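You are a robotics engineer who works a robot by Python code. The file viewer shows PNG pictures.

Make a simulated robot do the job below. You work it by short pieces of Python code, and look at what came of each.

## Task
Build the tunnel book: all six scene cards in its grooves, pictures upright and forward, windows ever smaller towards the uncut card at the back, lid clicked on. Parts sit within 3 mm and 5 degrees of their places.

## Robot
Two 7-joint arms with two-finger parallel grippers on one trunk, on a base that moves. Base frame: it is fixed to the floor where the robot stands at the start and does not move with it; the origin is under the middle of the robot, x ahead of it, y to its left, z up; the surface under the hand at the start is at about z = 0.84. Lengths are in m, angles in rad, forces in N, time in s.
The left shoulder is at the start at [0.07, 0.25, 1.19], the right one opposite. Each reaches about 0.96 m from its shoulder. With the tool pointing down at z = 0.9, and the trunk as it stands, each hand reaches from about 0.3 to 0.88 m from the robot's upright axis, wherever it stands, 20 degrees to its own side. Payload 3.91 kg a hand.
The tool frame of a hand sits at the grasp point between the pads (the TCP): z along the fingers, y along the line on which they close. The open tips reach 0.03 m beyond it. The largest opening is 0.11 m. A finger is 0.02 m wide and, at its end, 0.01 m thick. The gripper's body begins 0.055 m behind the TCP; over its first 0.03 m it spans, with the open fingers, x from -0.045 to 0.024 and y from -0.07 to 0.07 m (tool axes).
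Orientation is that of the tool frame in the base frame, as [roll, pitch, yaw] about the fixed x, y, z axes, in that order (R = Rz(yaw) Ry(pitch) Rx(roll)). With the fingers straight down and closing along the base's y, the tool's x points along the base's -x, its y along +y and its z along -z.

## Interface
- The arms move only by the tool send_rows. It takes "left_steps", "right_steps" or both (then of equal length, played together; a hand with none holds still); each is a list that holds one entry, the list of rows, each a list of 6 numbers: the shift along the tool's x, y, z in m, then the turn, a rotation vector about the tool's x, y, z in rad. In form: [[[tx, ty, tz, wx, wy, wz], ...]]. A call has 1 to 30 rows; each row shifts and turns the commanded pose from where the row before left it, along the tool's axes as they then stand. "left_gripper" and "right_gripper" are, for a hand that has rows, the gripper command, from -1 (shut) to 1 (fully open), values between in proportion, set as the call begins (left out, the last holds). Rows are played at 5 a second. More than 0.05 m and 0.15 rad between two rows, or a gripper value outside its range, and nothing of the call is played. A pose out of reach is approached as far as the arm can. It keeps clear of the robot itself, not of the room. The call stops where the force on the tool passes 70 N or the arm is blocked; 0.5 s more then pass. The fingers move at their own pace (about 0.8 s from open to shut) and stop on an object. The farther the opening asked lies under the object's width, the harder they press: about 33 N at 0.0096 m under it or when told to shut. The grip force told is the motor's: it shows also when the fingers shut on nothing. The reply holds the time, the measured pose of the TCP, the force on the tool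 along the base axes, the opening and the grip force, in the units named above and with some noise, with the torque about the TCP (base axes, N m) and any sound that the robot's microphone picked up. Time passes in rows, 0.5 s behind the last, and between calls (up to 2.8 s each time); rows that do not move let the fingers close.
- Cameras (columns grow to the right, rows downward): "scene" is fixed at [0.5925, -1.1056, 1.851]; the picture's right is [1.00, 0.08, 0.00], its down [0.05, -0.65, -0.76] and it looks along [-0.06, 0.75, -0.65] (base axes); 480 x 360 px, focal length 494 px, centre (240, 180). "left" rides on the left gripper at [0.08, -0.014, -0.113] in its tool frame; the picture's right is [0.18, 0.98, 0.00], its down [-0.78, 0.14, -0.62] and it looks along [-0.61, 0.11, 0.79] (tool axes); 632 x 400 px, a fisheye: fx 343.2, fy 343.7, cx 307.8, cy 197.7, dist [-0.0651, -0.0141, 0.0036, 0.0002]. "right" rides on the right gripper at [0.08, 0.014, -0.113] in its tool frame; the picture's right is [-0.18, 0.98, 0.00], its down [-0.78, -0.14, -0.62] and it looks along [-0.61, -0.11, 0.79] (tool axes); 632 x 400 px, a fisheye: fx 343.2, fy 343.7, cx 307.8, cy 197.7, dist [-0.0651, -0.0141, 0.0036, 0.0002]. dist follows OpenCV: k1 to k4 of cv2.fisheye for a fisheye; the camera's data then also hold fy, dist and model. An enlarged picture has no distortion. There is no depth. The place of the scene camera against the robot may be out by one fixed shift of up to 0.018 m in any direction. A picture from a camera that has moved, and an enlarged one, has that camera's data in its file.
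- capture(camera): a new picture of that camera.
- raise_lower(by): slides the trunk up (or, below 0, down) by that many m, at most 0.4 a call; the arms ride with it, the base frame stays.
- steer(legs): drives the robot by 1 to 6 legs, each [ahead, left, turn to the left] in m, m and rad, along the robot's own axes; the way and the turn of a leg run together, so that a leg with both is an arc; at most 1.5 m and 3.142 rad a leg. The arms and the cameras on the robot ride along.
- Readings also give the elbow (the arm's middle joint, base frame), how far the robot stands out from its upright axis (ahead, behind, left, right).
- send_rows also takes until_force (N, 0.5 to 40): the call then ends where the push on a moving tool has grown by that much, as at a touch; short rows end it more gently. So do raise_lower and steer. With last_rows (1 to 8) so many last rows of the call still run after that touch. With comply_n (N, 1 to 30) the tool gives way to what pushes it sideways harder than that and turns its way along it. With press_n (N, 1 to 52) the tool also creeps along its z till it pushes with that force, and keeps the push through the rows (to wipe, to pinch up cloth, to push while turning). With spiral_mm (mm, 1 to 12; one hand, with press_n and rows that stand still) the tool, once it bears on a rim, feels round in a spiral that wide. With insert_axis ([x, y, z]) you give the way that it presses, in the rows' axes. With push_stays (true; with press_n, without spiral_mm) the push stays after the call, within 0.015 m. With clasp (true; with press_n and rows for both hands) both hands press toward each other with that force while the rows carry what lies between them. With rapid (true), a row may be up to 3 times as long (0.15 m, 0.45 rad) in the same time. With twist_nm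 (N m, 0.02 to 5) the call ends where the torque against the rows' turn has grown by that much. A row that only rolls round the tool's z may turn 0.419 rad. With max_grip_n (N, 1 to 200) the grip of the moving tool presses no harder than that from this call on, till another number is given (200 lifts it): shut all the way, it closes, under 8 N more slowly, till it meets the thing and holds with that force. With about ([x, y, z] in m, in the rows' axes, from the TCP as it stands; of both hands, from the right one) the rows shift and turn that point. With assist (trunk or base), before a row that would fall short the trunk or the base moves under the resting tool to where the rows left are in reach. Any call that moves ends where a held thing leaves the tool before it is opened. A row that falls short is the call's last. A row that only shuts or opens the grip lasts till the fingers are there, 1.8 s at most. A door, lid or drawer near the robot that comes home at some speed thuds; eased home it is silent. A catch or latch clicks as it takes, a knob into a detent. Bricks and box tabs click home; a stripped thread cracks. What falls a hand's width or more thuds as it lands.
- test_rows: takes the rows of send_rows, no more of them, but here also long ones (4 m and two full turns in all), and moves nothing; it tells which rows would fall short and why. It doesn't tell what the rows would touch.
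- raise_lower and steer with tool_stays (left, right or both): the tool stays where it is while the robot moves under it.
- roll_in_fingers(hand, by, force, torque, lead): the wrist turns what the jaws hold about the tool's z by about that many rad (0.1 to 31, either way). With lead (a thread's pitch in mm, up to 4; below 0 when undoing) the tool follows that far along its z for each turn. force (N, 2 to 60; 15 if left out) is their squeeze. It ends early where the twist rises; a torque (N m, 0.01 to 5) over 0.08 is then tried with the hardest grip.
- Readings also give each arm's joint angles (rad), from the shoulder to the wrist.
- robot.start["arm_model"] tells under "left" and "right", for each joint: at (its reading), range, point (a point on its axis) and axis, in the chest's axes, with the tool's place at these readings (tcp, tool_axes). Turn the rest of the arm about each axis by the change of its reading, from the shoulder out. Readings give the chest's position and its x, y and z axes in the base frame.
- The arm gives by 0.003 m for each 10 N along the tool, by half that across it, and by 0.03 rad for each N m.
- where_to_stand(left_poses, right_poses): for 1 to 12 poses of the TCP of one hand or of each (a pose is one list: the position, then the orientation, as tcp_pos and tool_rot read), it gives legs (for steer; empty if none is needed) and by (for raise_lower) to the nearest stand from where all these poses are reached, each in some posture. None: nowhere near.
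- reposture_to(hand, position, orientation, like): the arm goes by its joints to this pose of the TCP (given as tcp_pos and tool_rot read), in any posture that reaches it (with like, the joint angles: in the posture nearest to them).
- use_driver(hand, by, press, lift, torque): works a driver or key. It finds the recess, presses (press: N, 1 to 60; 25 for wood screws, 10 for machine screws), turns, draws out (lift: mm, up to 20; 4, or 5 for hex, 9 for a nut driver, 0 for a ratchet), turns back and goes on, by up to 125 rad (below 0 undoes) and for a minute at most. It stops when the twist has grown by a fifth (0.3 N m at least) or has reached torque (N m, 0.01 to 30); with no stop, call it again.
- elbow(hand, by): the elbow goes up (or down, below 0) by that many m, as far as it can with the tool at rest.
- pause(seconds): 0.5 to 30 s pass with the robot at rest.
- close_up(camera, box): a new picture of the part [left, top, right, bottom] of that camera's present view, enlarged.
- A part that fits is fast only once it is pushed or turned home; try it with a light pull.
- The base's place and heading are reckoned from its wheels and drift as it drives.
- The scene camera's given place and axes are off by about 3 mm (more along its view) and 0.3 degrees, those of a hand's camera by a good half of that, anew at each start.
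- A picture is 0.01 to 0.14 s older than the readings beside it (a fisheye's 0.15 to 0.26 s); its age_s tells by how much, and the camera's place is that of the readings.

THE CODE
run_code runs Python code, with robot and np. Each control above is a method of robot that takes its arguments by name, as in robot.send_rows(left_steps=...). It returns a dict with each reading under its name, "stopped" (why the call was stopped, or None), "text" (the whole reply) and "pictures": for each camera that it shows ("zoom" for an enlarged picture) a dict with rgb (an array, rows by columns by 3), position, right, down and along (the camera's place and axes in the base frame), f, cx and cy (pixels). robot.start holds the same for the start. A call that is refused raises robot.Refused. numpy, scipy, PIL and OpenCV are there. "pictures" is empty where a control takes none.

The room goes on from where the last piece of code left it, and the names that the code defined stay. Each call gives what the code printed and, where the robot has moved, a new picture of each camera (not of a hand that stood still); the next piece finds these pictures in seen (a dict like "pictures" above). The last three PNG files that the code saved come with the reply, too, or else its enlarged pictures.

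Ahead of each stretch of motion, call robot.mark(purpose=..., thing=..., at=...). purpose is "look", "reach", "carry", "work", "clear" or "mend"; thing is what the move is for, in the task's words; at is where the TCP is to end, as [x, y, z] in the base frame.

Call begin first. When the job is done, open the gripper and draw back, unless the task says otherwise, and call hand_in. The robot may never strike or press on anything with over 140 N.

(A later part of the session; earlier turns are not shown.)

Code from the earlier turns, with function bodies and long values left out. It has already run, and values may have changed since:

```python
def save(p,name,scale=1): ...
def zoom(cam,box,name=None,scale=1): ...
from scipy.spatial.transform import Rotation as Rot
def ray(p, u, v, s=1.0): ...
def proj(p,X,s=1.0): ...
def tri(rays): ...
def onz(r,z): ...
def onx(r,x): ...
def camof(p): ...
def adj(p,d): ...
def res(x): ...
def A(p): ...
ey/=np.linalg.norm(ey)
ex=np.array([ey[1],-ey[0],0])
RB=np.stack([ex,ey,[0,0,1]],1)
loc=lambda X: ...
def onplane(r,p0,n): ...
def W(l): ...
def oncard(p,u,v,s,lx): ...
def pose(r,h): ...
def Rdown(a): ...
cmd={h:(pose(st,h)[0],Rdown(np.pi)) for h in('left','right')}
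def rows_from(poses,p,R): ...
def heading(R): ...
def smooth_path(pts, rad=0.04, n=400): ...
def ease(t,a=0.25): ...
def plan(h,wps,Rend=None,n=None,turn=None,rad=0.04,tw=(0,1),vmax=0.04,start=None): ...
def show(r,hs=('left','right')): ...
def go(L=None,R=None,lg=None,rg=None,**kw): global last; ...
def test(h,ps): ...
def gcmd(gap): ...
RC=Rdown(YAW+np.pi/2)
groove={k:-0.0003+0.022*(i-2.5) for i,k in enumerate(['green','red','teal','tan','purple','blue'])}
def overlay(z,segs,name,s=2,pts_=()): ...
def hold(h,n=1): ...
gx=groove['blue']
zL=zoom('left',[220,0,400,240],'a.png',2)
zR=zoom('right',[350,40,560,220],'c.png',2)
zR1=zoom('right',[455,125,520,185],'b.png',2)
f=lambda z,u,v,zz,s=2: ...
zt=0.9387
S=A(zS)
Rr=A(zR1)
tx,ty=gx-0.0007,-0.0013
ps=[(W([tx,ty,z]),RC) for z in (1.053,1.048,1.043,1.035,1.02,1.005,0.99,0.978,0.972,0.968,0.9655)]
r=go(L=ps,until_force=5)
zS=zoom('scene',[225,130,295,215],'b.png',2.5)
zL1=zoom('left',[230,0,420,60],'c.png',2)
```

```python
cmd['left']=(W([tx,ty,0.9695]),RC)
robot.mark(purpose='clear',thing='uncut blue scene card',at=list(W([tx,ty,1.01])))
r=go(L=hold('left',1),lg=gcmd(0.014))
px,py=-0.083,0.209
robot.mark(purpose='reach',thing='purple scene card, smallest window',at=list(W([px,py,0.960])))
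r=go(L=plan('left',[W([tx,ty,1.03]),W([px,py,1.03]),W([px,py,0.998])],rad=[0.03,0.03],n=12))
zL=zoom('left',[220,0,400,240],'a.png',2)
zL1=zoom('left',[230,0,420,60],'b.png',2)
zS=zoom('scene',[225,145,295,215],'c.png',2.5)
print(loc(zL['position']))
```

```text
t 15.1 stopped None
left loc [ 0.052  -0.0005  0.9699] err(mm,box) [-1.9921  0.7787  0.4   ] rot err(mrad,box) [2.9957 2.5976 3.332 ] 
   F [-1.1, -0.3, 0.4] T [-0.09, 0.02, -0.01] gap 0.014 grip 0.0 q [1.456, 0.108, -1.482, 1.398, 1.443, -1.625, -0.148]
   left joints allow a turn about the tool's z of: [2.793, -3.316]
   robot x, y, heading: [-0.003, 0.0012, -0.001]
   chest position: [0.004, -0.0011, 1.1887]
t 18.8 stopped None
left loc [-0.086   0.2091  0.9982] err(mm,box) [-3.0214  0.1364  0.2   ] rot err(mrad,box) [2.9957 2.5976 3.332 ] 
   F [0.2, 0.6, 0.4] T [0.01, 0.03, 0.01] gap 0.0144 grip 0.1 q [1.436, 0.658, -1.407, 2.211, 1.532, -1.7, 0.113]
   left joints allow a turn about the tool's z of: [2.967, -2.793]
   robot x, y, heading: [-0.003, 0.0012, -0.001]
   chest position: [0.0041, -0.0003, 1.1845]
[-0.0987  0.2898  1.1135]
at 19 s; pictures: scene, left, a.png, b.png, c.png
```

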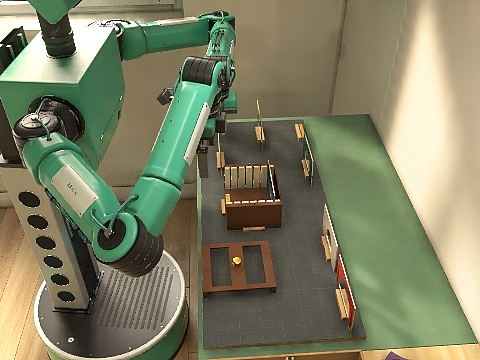

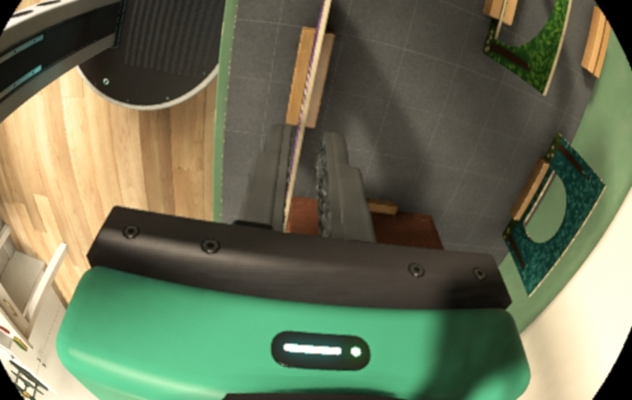

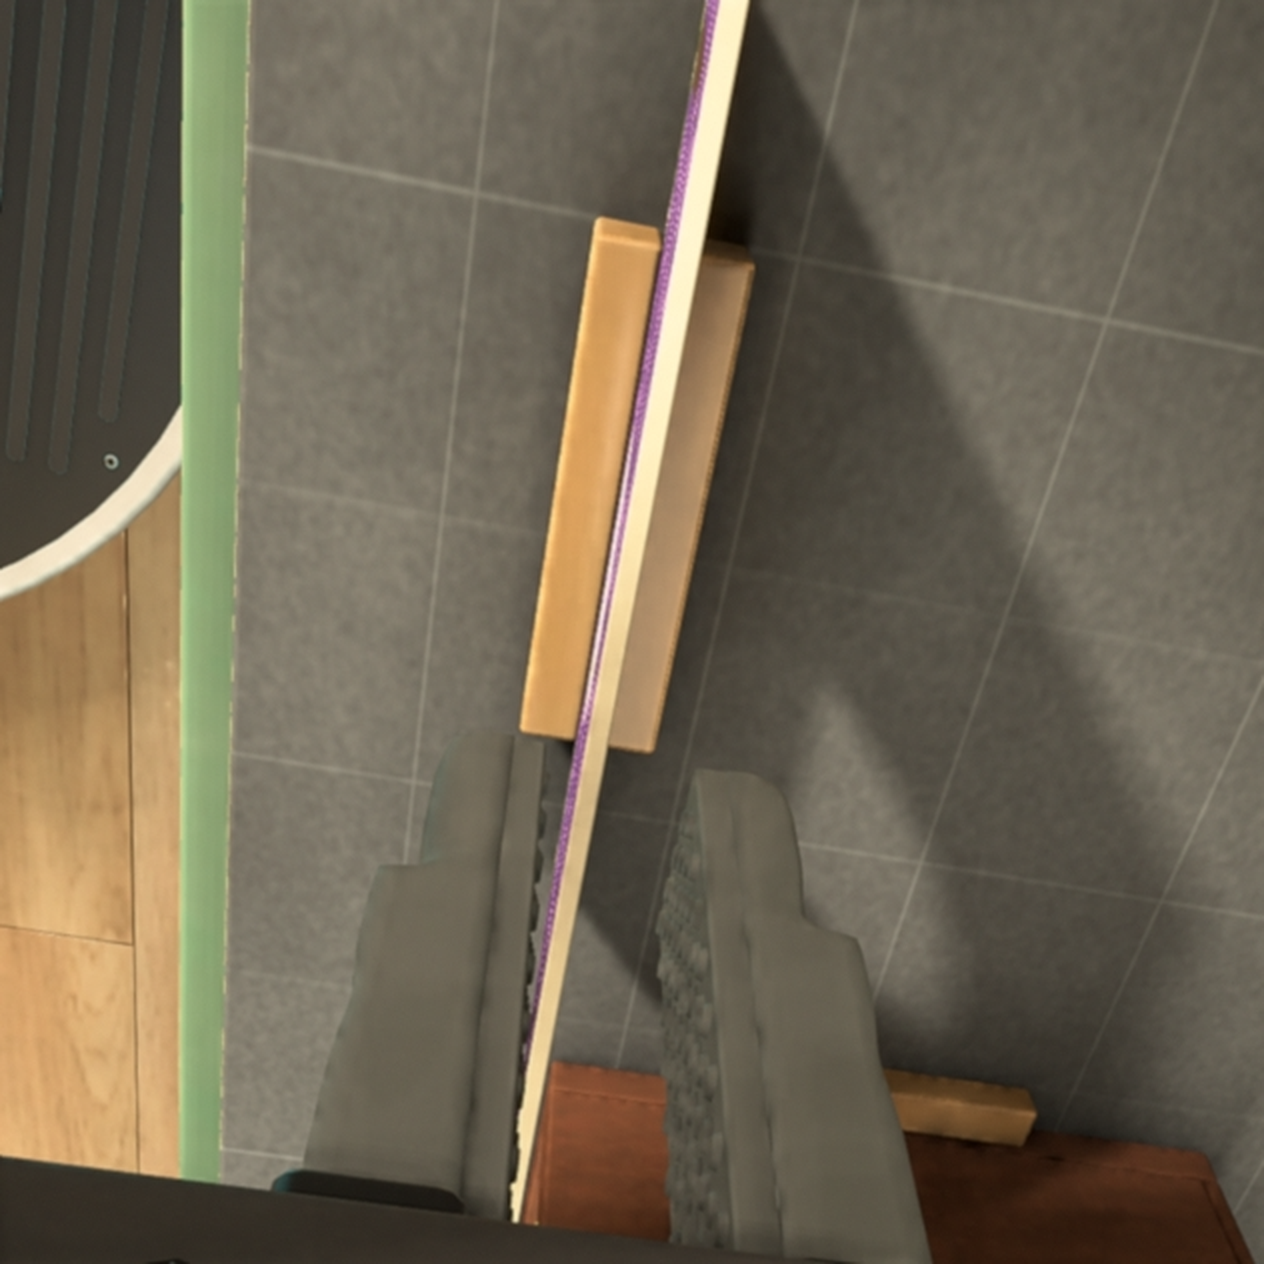

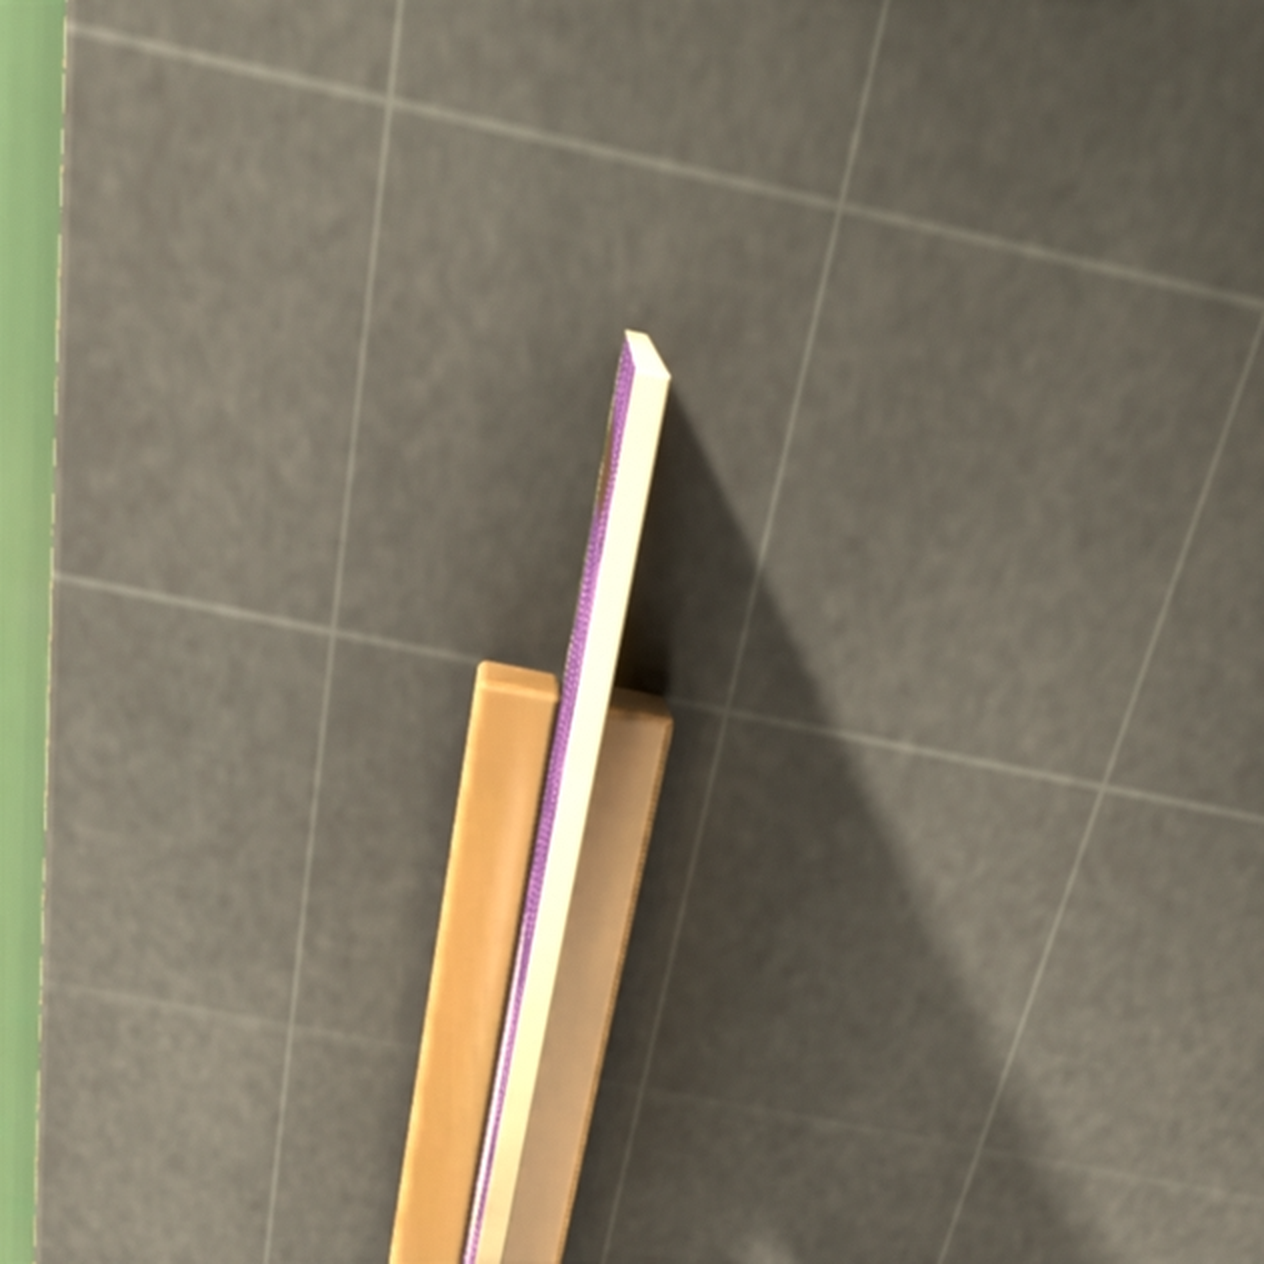

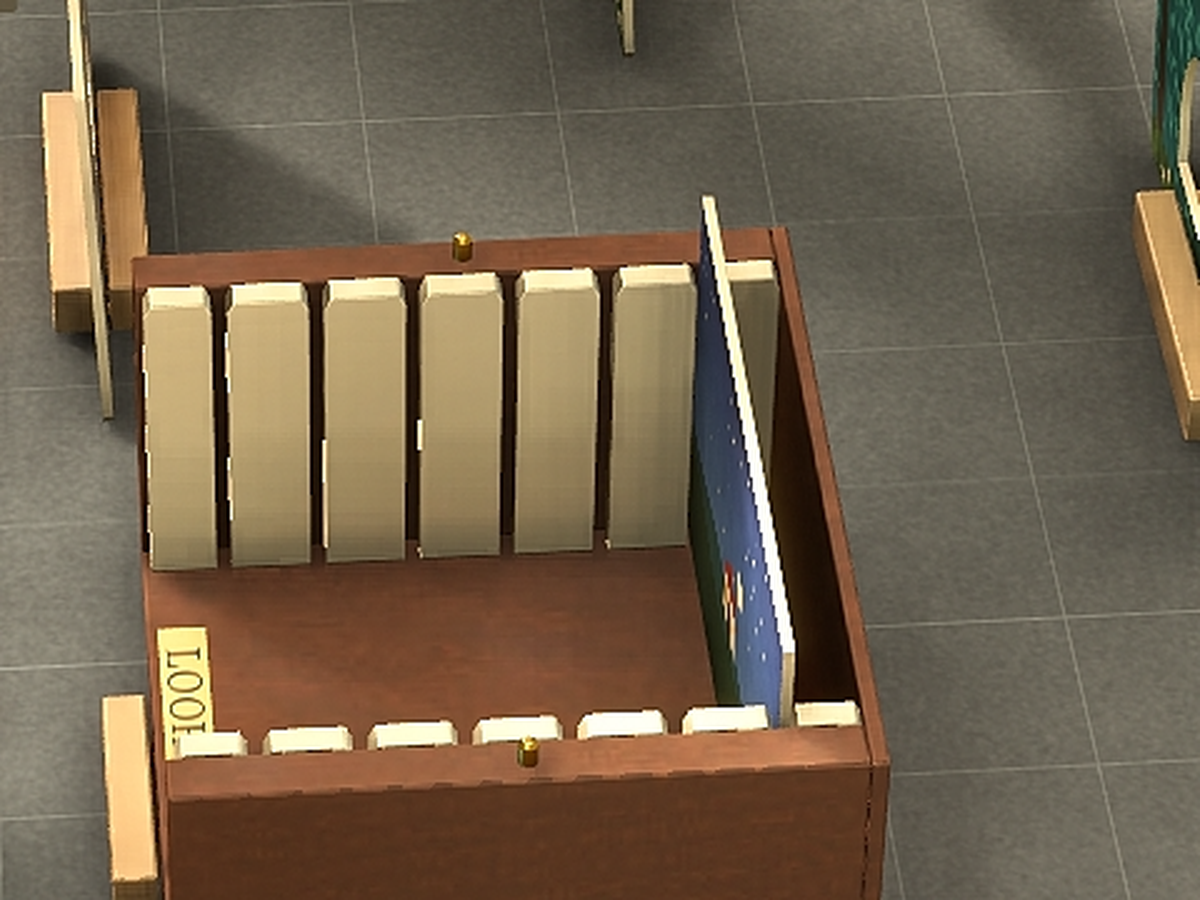

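```python
cam=loc(zL['position'])
sc=np.array([f(zL,u,v,0.862) for u,v in[(595,235),(755,265),(654,753),(520,732)]]); print(sc,sc.mean(0),'rel',sc.mean(0)-cam)
print([f(zL1,u,v,0.95)-cam for u,v in[(636,368),(671,375),(476,1262),(497,1262)]],[f(zL,u,v,0.95)-cam for u,v in[(508,1220),(524,1220)]], f(zL1,636,332,0.854)-cam)
```

```text
[[-0.095   0.2481  0.862 ]
 [-0.0711  0.2485  0.862 ]
 [-0.0704  0.1686  0.862 ]
 [-0.0946  0.1683  0.862 ]] [-0.0828  0.2083  0.862 ] rel [ 0.016  -0.0815 -0.2515]
[array([ 0.0101, -0.0055, -0.1635]), array([ 0.0126, -0.0054, -0.1635]), array([ 0.0105, -0.0747, -0.1635]), array([ 0.0124, -0.0744, -0.1635])] [array([ 0.0119, -0.1559, -0.1635]), array([ 0.0142, -0.1555, -0.1635])] [ 0.0152 -0.0055 -0.2595]
at 19 s; pictures: none, as the robot has not moved
```

```python
def sync_rot(h,dr):  # the commanded turn is dr (mrad, box axes) off my record
    cmd[h]=(cmd[h][0],Rot.from_rotvec(RB@np.array(dr)/1000)*cmd[h][1])
sync_rot('left',[2.0,3.0,1.0])
px,py=-0.0812,0.208
r=go(L=plan('left',[W([px,py,0.960])],RC,n=4))
r=go(L=hold('left',1),lg=-1)
assert 0.0005<r['left_finger_gap']<0.004
gx=groove['purple']; tx,ty=gx-0.0003,-0.0003
robot.mark(purpose='carry',thing='purple scene card into the fifth groove',at=list(W([tx,ty,0.969])))
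ps=plan('left',[W([px,py,1.095]),W([tx,ty,1.095]),W([tx,ty,1.056])],rad=[0.035,0.018],n=16)
r=go(L=ps+[ps[-1]])
zL=zoom('left',[220,0,400,240],'a.png',2)
zL1=zoom('left',[230,0,420,60],'b.png',2)
zS=zoom('scene',[240,158,290,208],'c.png',3)
print(loc(zL['position']))
```

```text
t 20.0 stopped None
left loc [-0.0827  0.2078  0.9607] err(mm,box) [-1.4825 -0.2461  0.7   ] rot err(mrad,box) [2.9957 2.5976 3.332 ] 
   F [0.0, 0.1, -0.2] T [-0.01, 0.0, 0.0] gap 0.0144 grip 0.0 q [1.375, 0.658, -1.454, 2.196, 1.442, -1.66, 0.096]
   left joints allow a turn about the tool's z of: [2.967, -2.967]
   robot x, y, heading: [-0.003, 0.0012, -0.001]
   chest position: [0.0041, -0.0004, 1.1845]
t 20.7 stopped None
left loc [-0.0832  0.2078  0.9605] err(mm,box) [-1.9775 -0.1759  0.5   ] rot err(mrad,box) [ 1.0053 -4.5915  2.3258] 
   F [-0.4, -1.1, 0.5] T [0.03, 0.04, 0.0] gap 0.0014 grip 33.2 q [1.375, 0.658, -1.456, 2.201, 1.435, -1.66, 0.099]
   left joints allow a turn about the tool's z of: [2.967, -2.967]
   robot x, y, heading: [-0.003, 0.0012, -0.001]
   chest position: [0.0041, -0.0003, 1.1845]
t 24.7 stopped None
left loc [0.0318 0.0001 1.0557] err(mm,box) [-0.6019  0.4228 -0.3   ] rot err(mrad,box) [-3.001   0.5877  3.3272] 
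   F [0.1, 0.6, -0.5] T [-0.01, -0.01, 0.03] gap 0.0014 grip 32.8 q [1.609, 0.119, -1.457, 1.463, 1.592, -1.688, -0.08]
   left joints allow a turn about the tool's z of: [2.793, -3.142]
   robot x, y, heading: [-0.003, 0.0012, -0.001]
   chest position: [0.0047, -0.0014, 1.1855]
[0.0176 0.0809 1.1703]
at 25 s; pictures: scene, left, a.png, b.png, c.png
```

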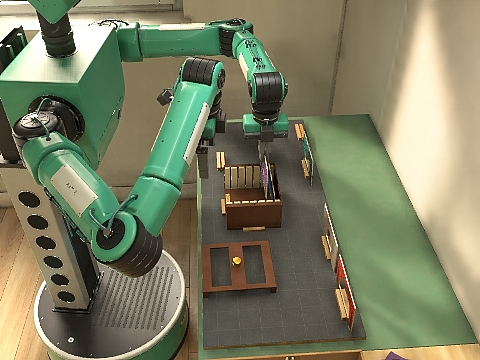

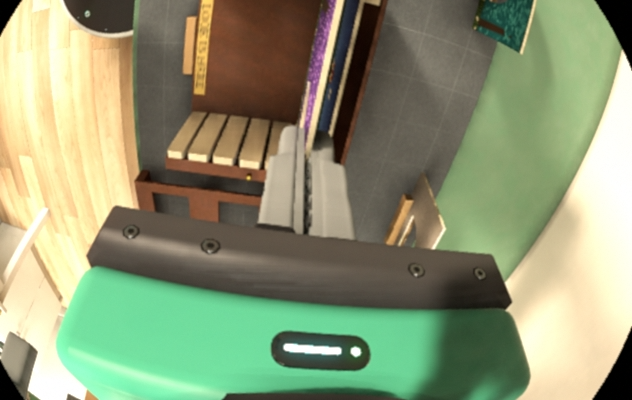

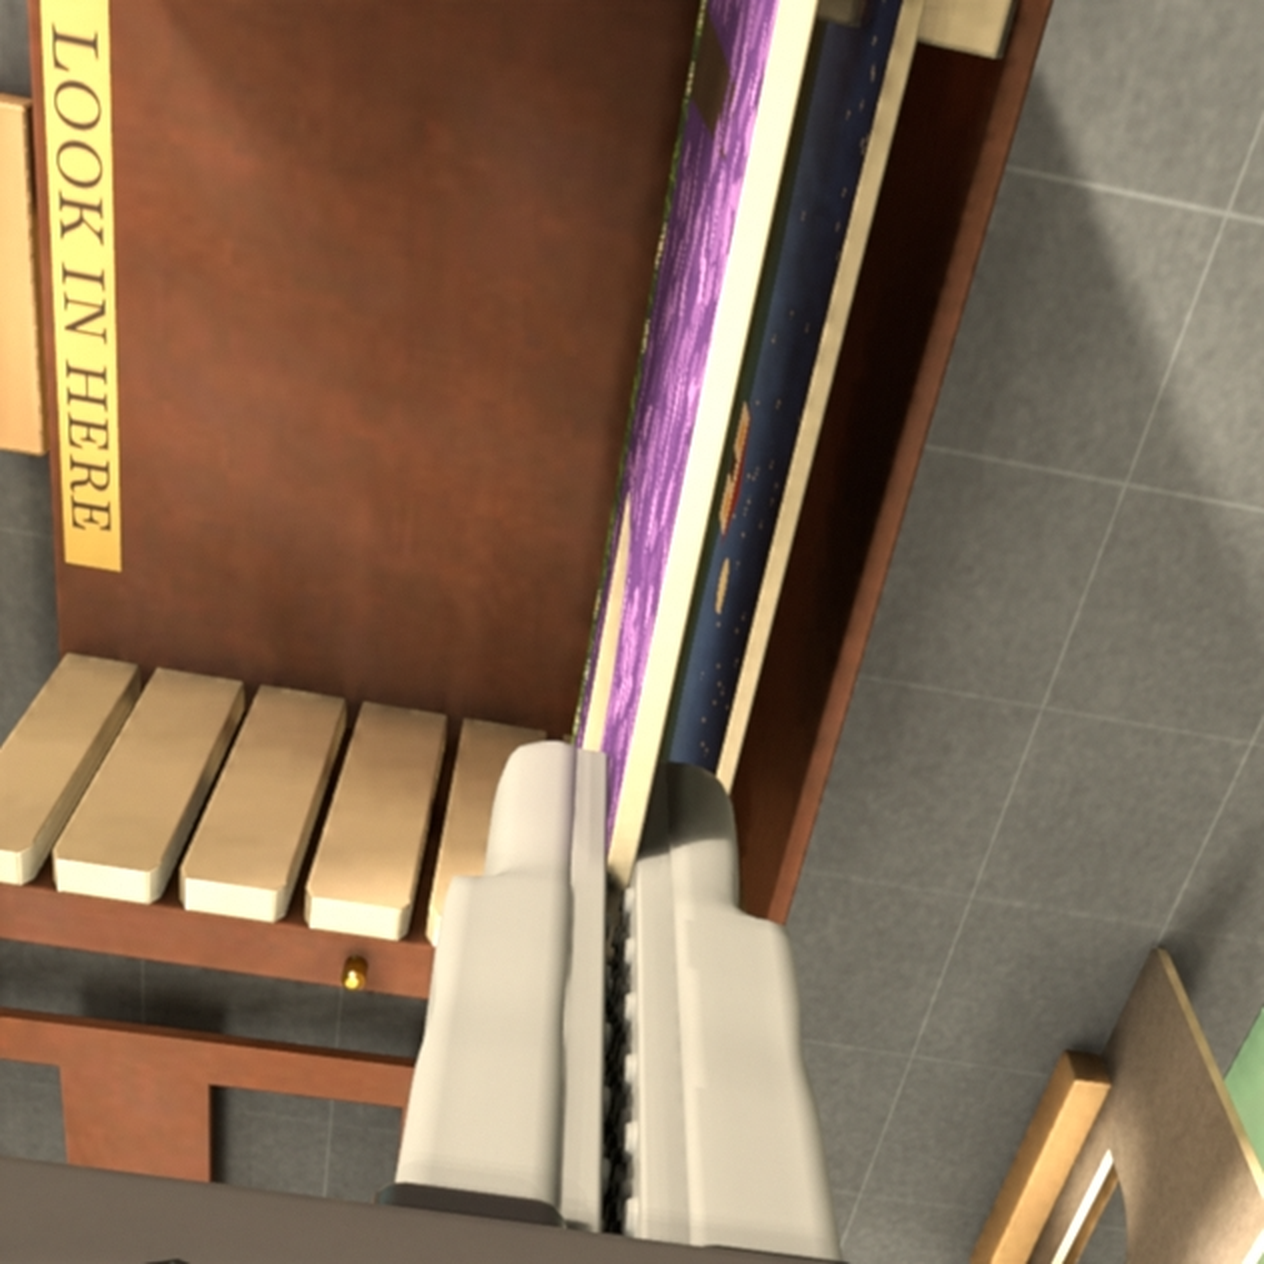

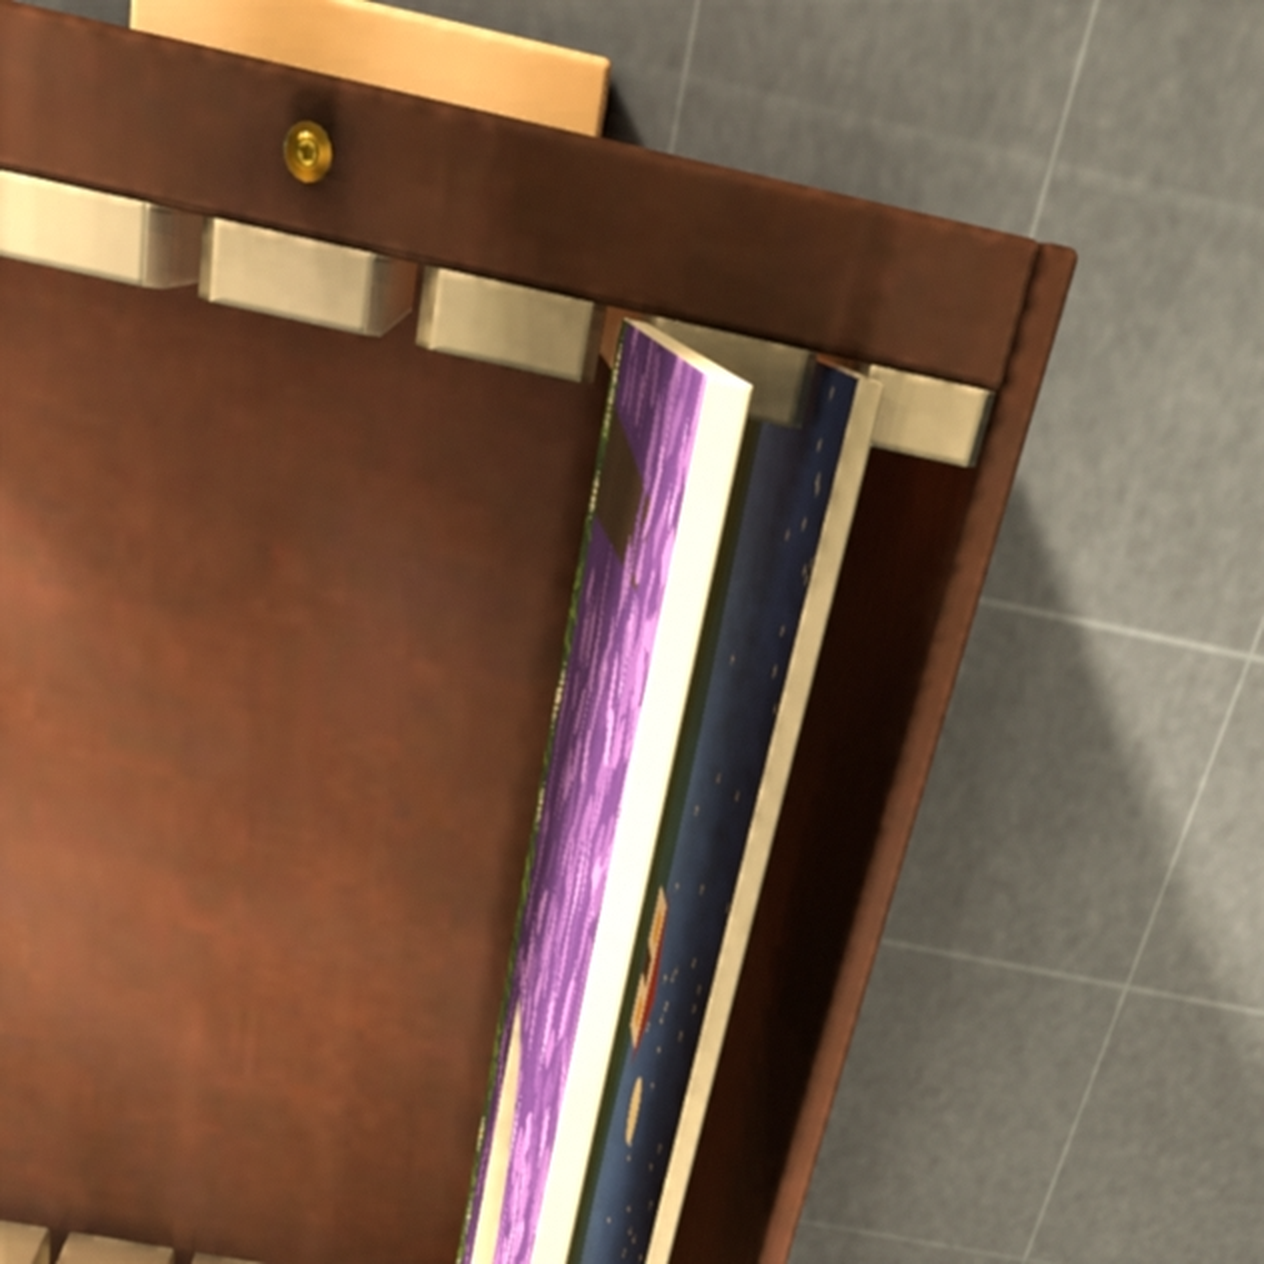

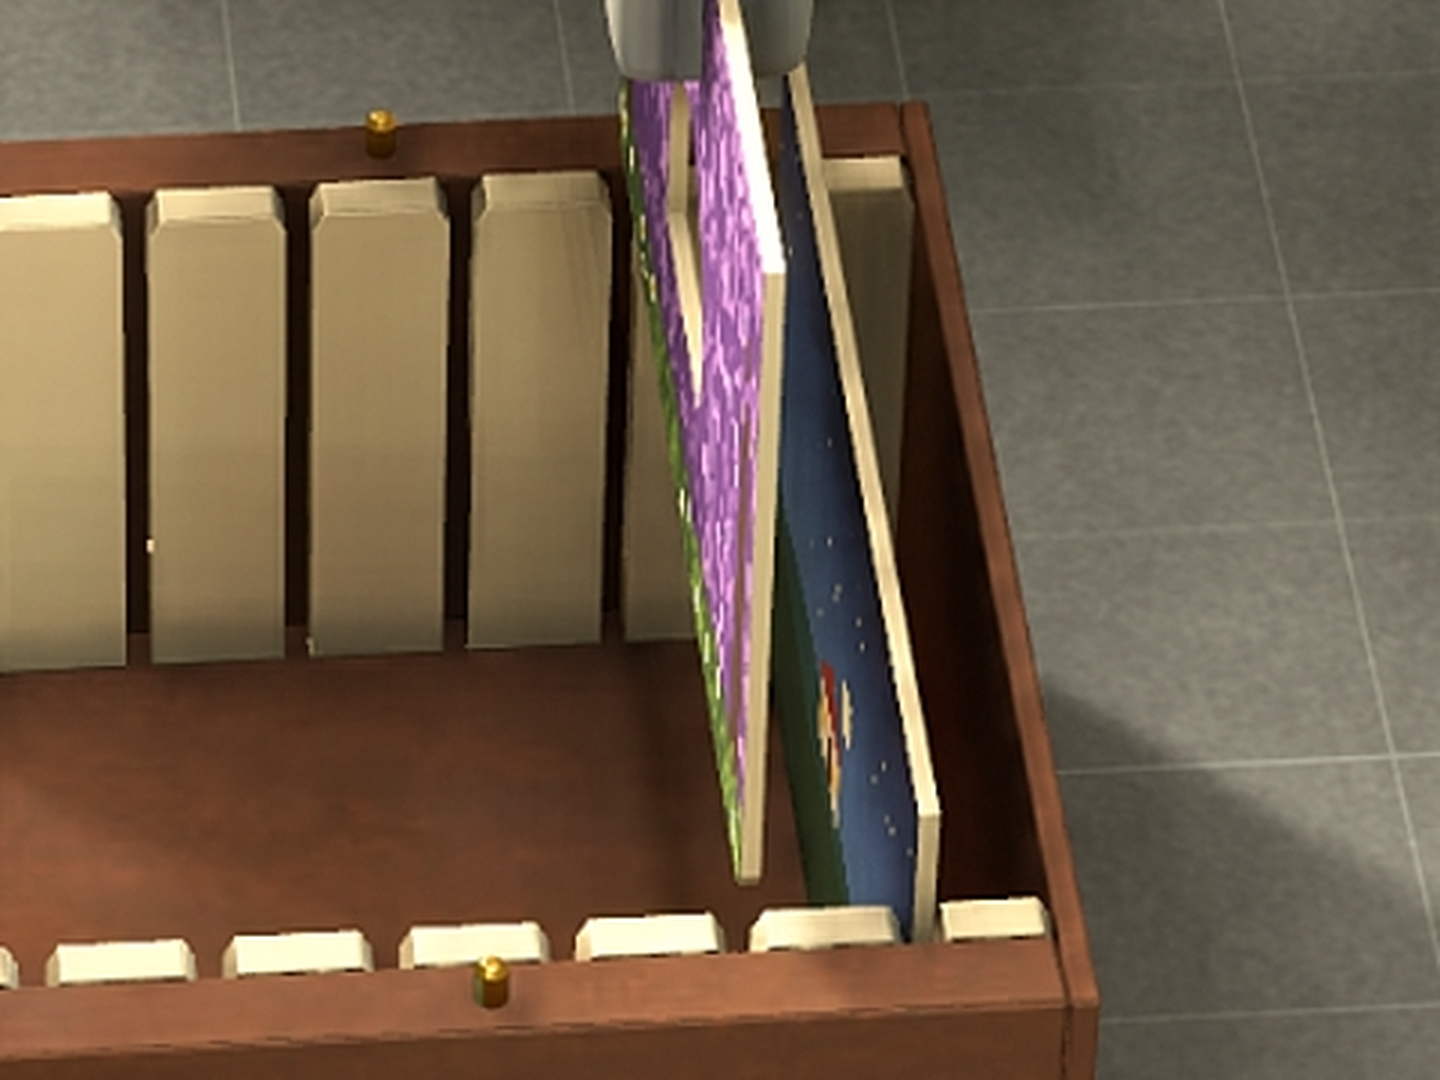

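```python
def insert(h,tx,ty,R,z0=1.056,zend=0.9655,F=5):
    zs=[z0-0.003,z0-0.008,z0-0.013,z0-0.021,1.02,1.005,0.99,0.978,0.972,0.968,zend]
    ps=[(W([tx,ty,z]),R) for z in zs]
    r=go(**{'L' if h=='left' else 'R':ps},until_force=F)
    if r['stopped']:
        cmd[h]=(W([tx,ty,r[h+'_tcp_pos'][2]-0.0003]),R)
    return r
tx,ty=tx-0.0004,ty-0.0004
r=insert('left',tx,ty,RC)
zS=zoom('scene',[225,145,295,215],'c.png',2.5)
```

```text
t 29.2 stopped stopped in row 11 (left hand): the force on the tool changed by as much as was asked; the commanded pose now lies on the row's line, as far along as the tool got
left loc [ 0.0295 -0.0008  0.9708] err(mm,box) [-2.5486 -0.0565  5.3   ] rot err(mrad,box) [-3.001   0.5877  3.3272] 
   F [0.0, -0.2, 0.3] T [0.0, 0.0, -0.02] gap 0.0014 grip 32.9 q [1.503, 0.122, -1.539, 1.471, 1.497, -1.583, -0.08]
   left joints allow a turn about the tool's z of: [2.793, -3.142]
   robot x, y, heading: [-0.003, 0.0012, -0.001]
   chest position: [0.0046, -0.0015, 1.1842]
   stopped in row 11 (left hand): the force on the tool changed by as much as was asked; the commanded pose now lies on the row's line, as far along as the tool got
at 29 s; pictures: scene, left, c.png
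```

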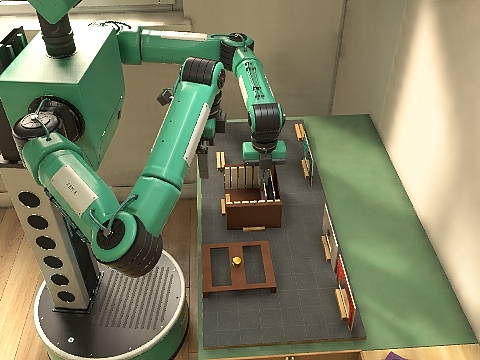

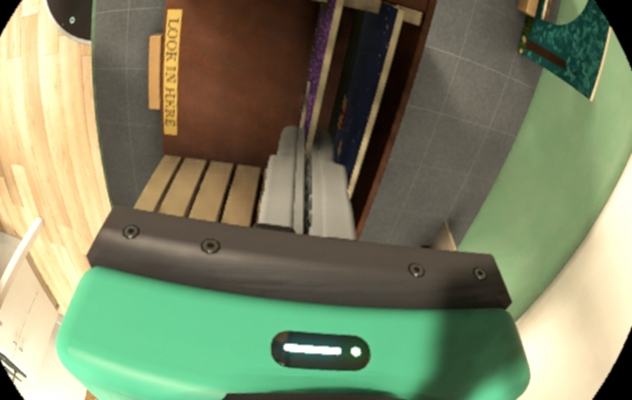

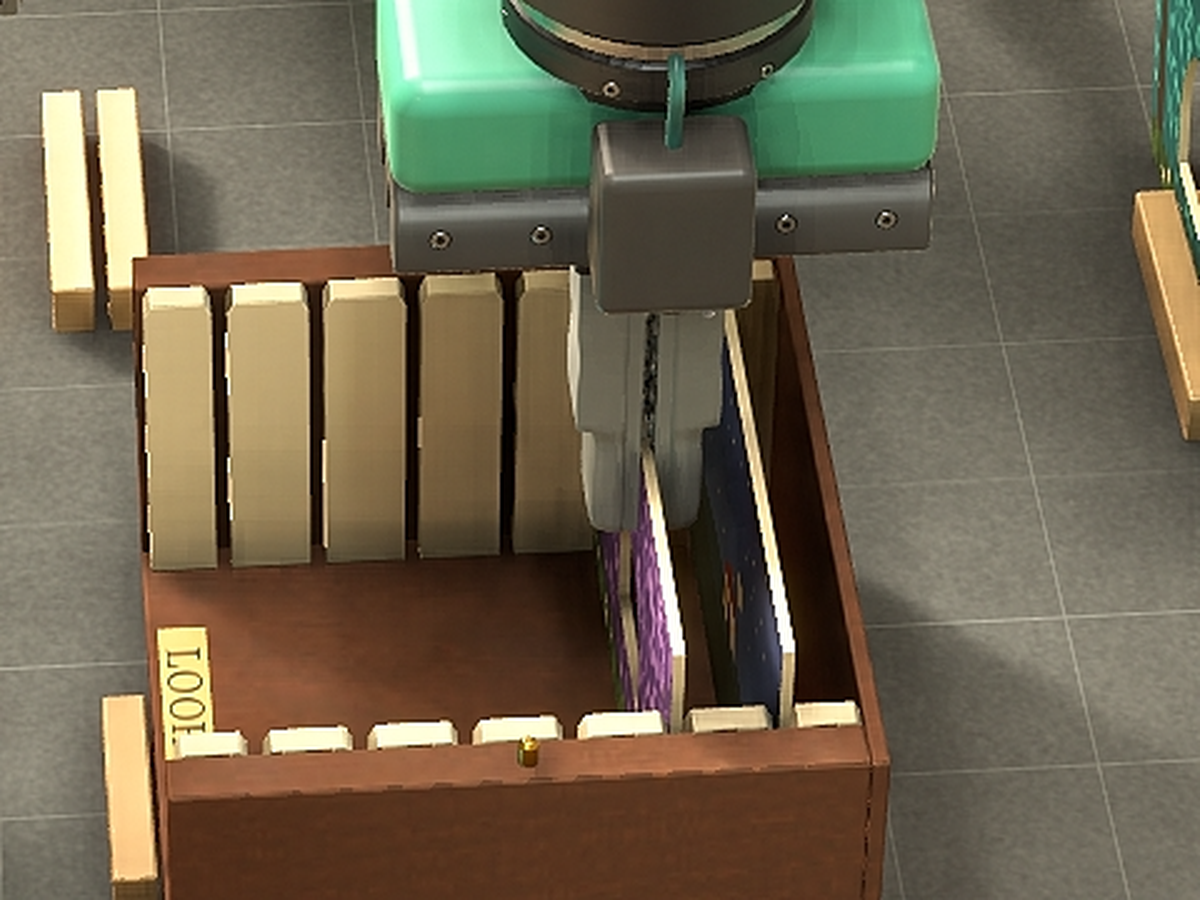

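```python
robot.mark(purpose='clear',thing='purple scene card',at=list(W([tx,ty,1.01])))
r=go(L=hold('left',1),lg=gcmd(0.014))
robot.mark(purpose='reach',thing='reversed scene card (right hand), teal scene card next (left hand)',at=list(W([0.189,-0.180,0.960])))
Lp=plan('left',[W([tx,ty,1.03]),W([0.1875,0.149,1.03]),W([0.1875,0.149,0.998])],rad=[0.03,0.03],n=13)
Rp=plan('right',[W([0.05,-0.2,1.11]),W([0.189,-0.180,1.05]),W([0.189,-0.180,0.998])],RC,rad=[0.08,0.05],n=17)
r=go(L=Lp,R=Rp,rg=gcmd(0.016))
zR=zoom('right',[220,0,400,240],'a.png',2)
zR1=zoom('right',[200,0,390,60],'b.png',2)
zL=zoom('left',[220,0,400,240],'c.png',2)
print(loc(zR['position']),loc(zL['position']))
```

```text
t 29.8 stopped None
left loc [ 0.0294 -0.0009  0.9708] err(mm,box) [-2.5626 -0.1555  0.3   ] rot err(mrad,box) [-1.001   0.591   3.3278] 
   F [0.4, -0.6, 0.2] T [-0.01, -0.01, 0.01] gap 0.0145 grip 0.2 q [1.503, 0.12, -1.539, 1.47, 1.497, -1.585, -0.08]
   left joints allow a turn about the tool's z of: [2.793, -3.142]
   robot x, y, heading: [-0.003, 0.0012, -0.001]
   chest position: [0.0047, -0.0015, 1.1843]
t 34.2 stopped None
left loc [0.1856 0.1501 0.9979] err(mm,box) [-1.9179  1.1159 -0.1   ] rot err(mrad,box) [-3.001   0.5877  3.3272] 
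   F [0.0, -0.1, -1.1] T [-0.01, 0.01, 0.02] gap 0.0145 grip 0.0 q [1.529, 0.346, -1.487, 1.237, 1.508, -1.62, -0.539]
right loc [ 0.1874 -0.1799  0.9988] err(mm,box) [-1.6383  0.0966  0.8   ] rot err(mrad,box) [ 2.0043 -2.5893  3.3255] 
   F [-0.8, -0.1, -0.2] T [-0.01, -0.03, 0.01] gap 0.016 grip 0.1 q [1.552, 0.497, -1.518, 1.091, -1.609, 1.595, -1.124]
   left joints allow a turn about the tool's z of: [2.443, -3.491]
   right joints allow a turn about the tool's z of: [4.014, -1.745]
   robot x, y, heading: [-0.003, 0.0012, -0.001]
   chest position: [0.0055, -0.0006, 1.1884]
[ 0.2024 -0.099   1.1103] [0.1726 0.2296 1.1112]
at 34 s; pictures: scene, right, left, a.png, b.png, c.png
```

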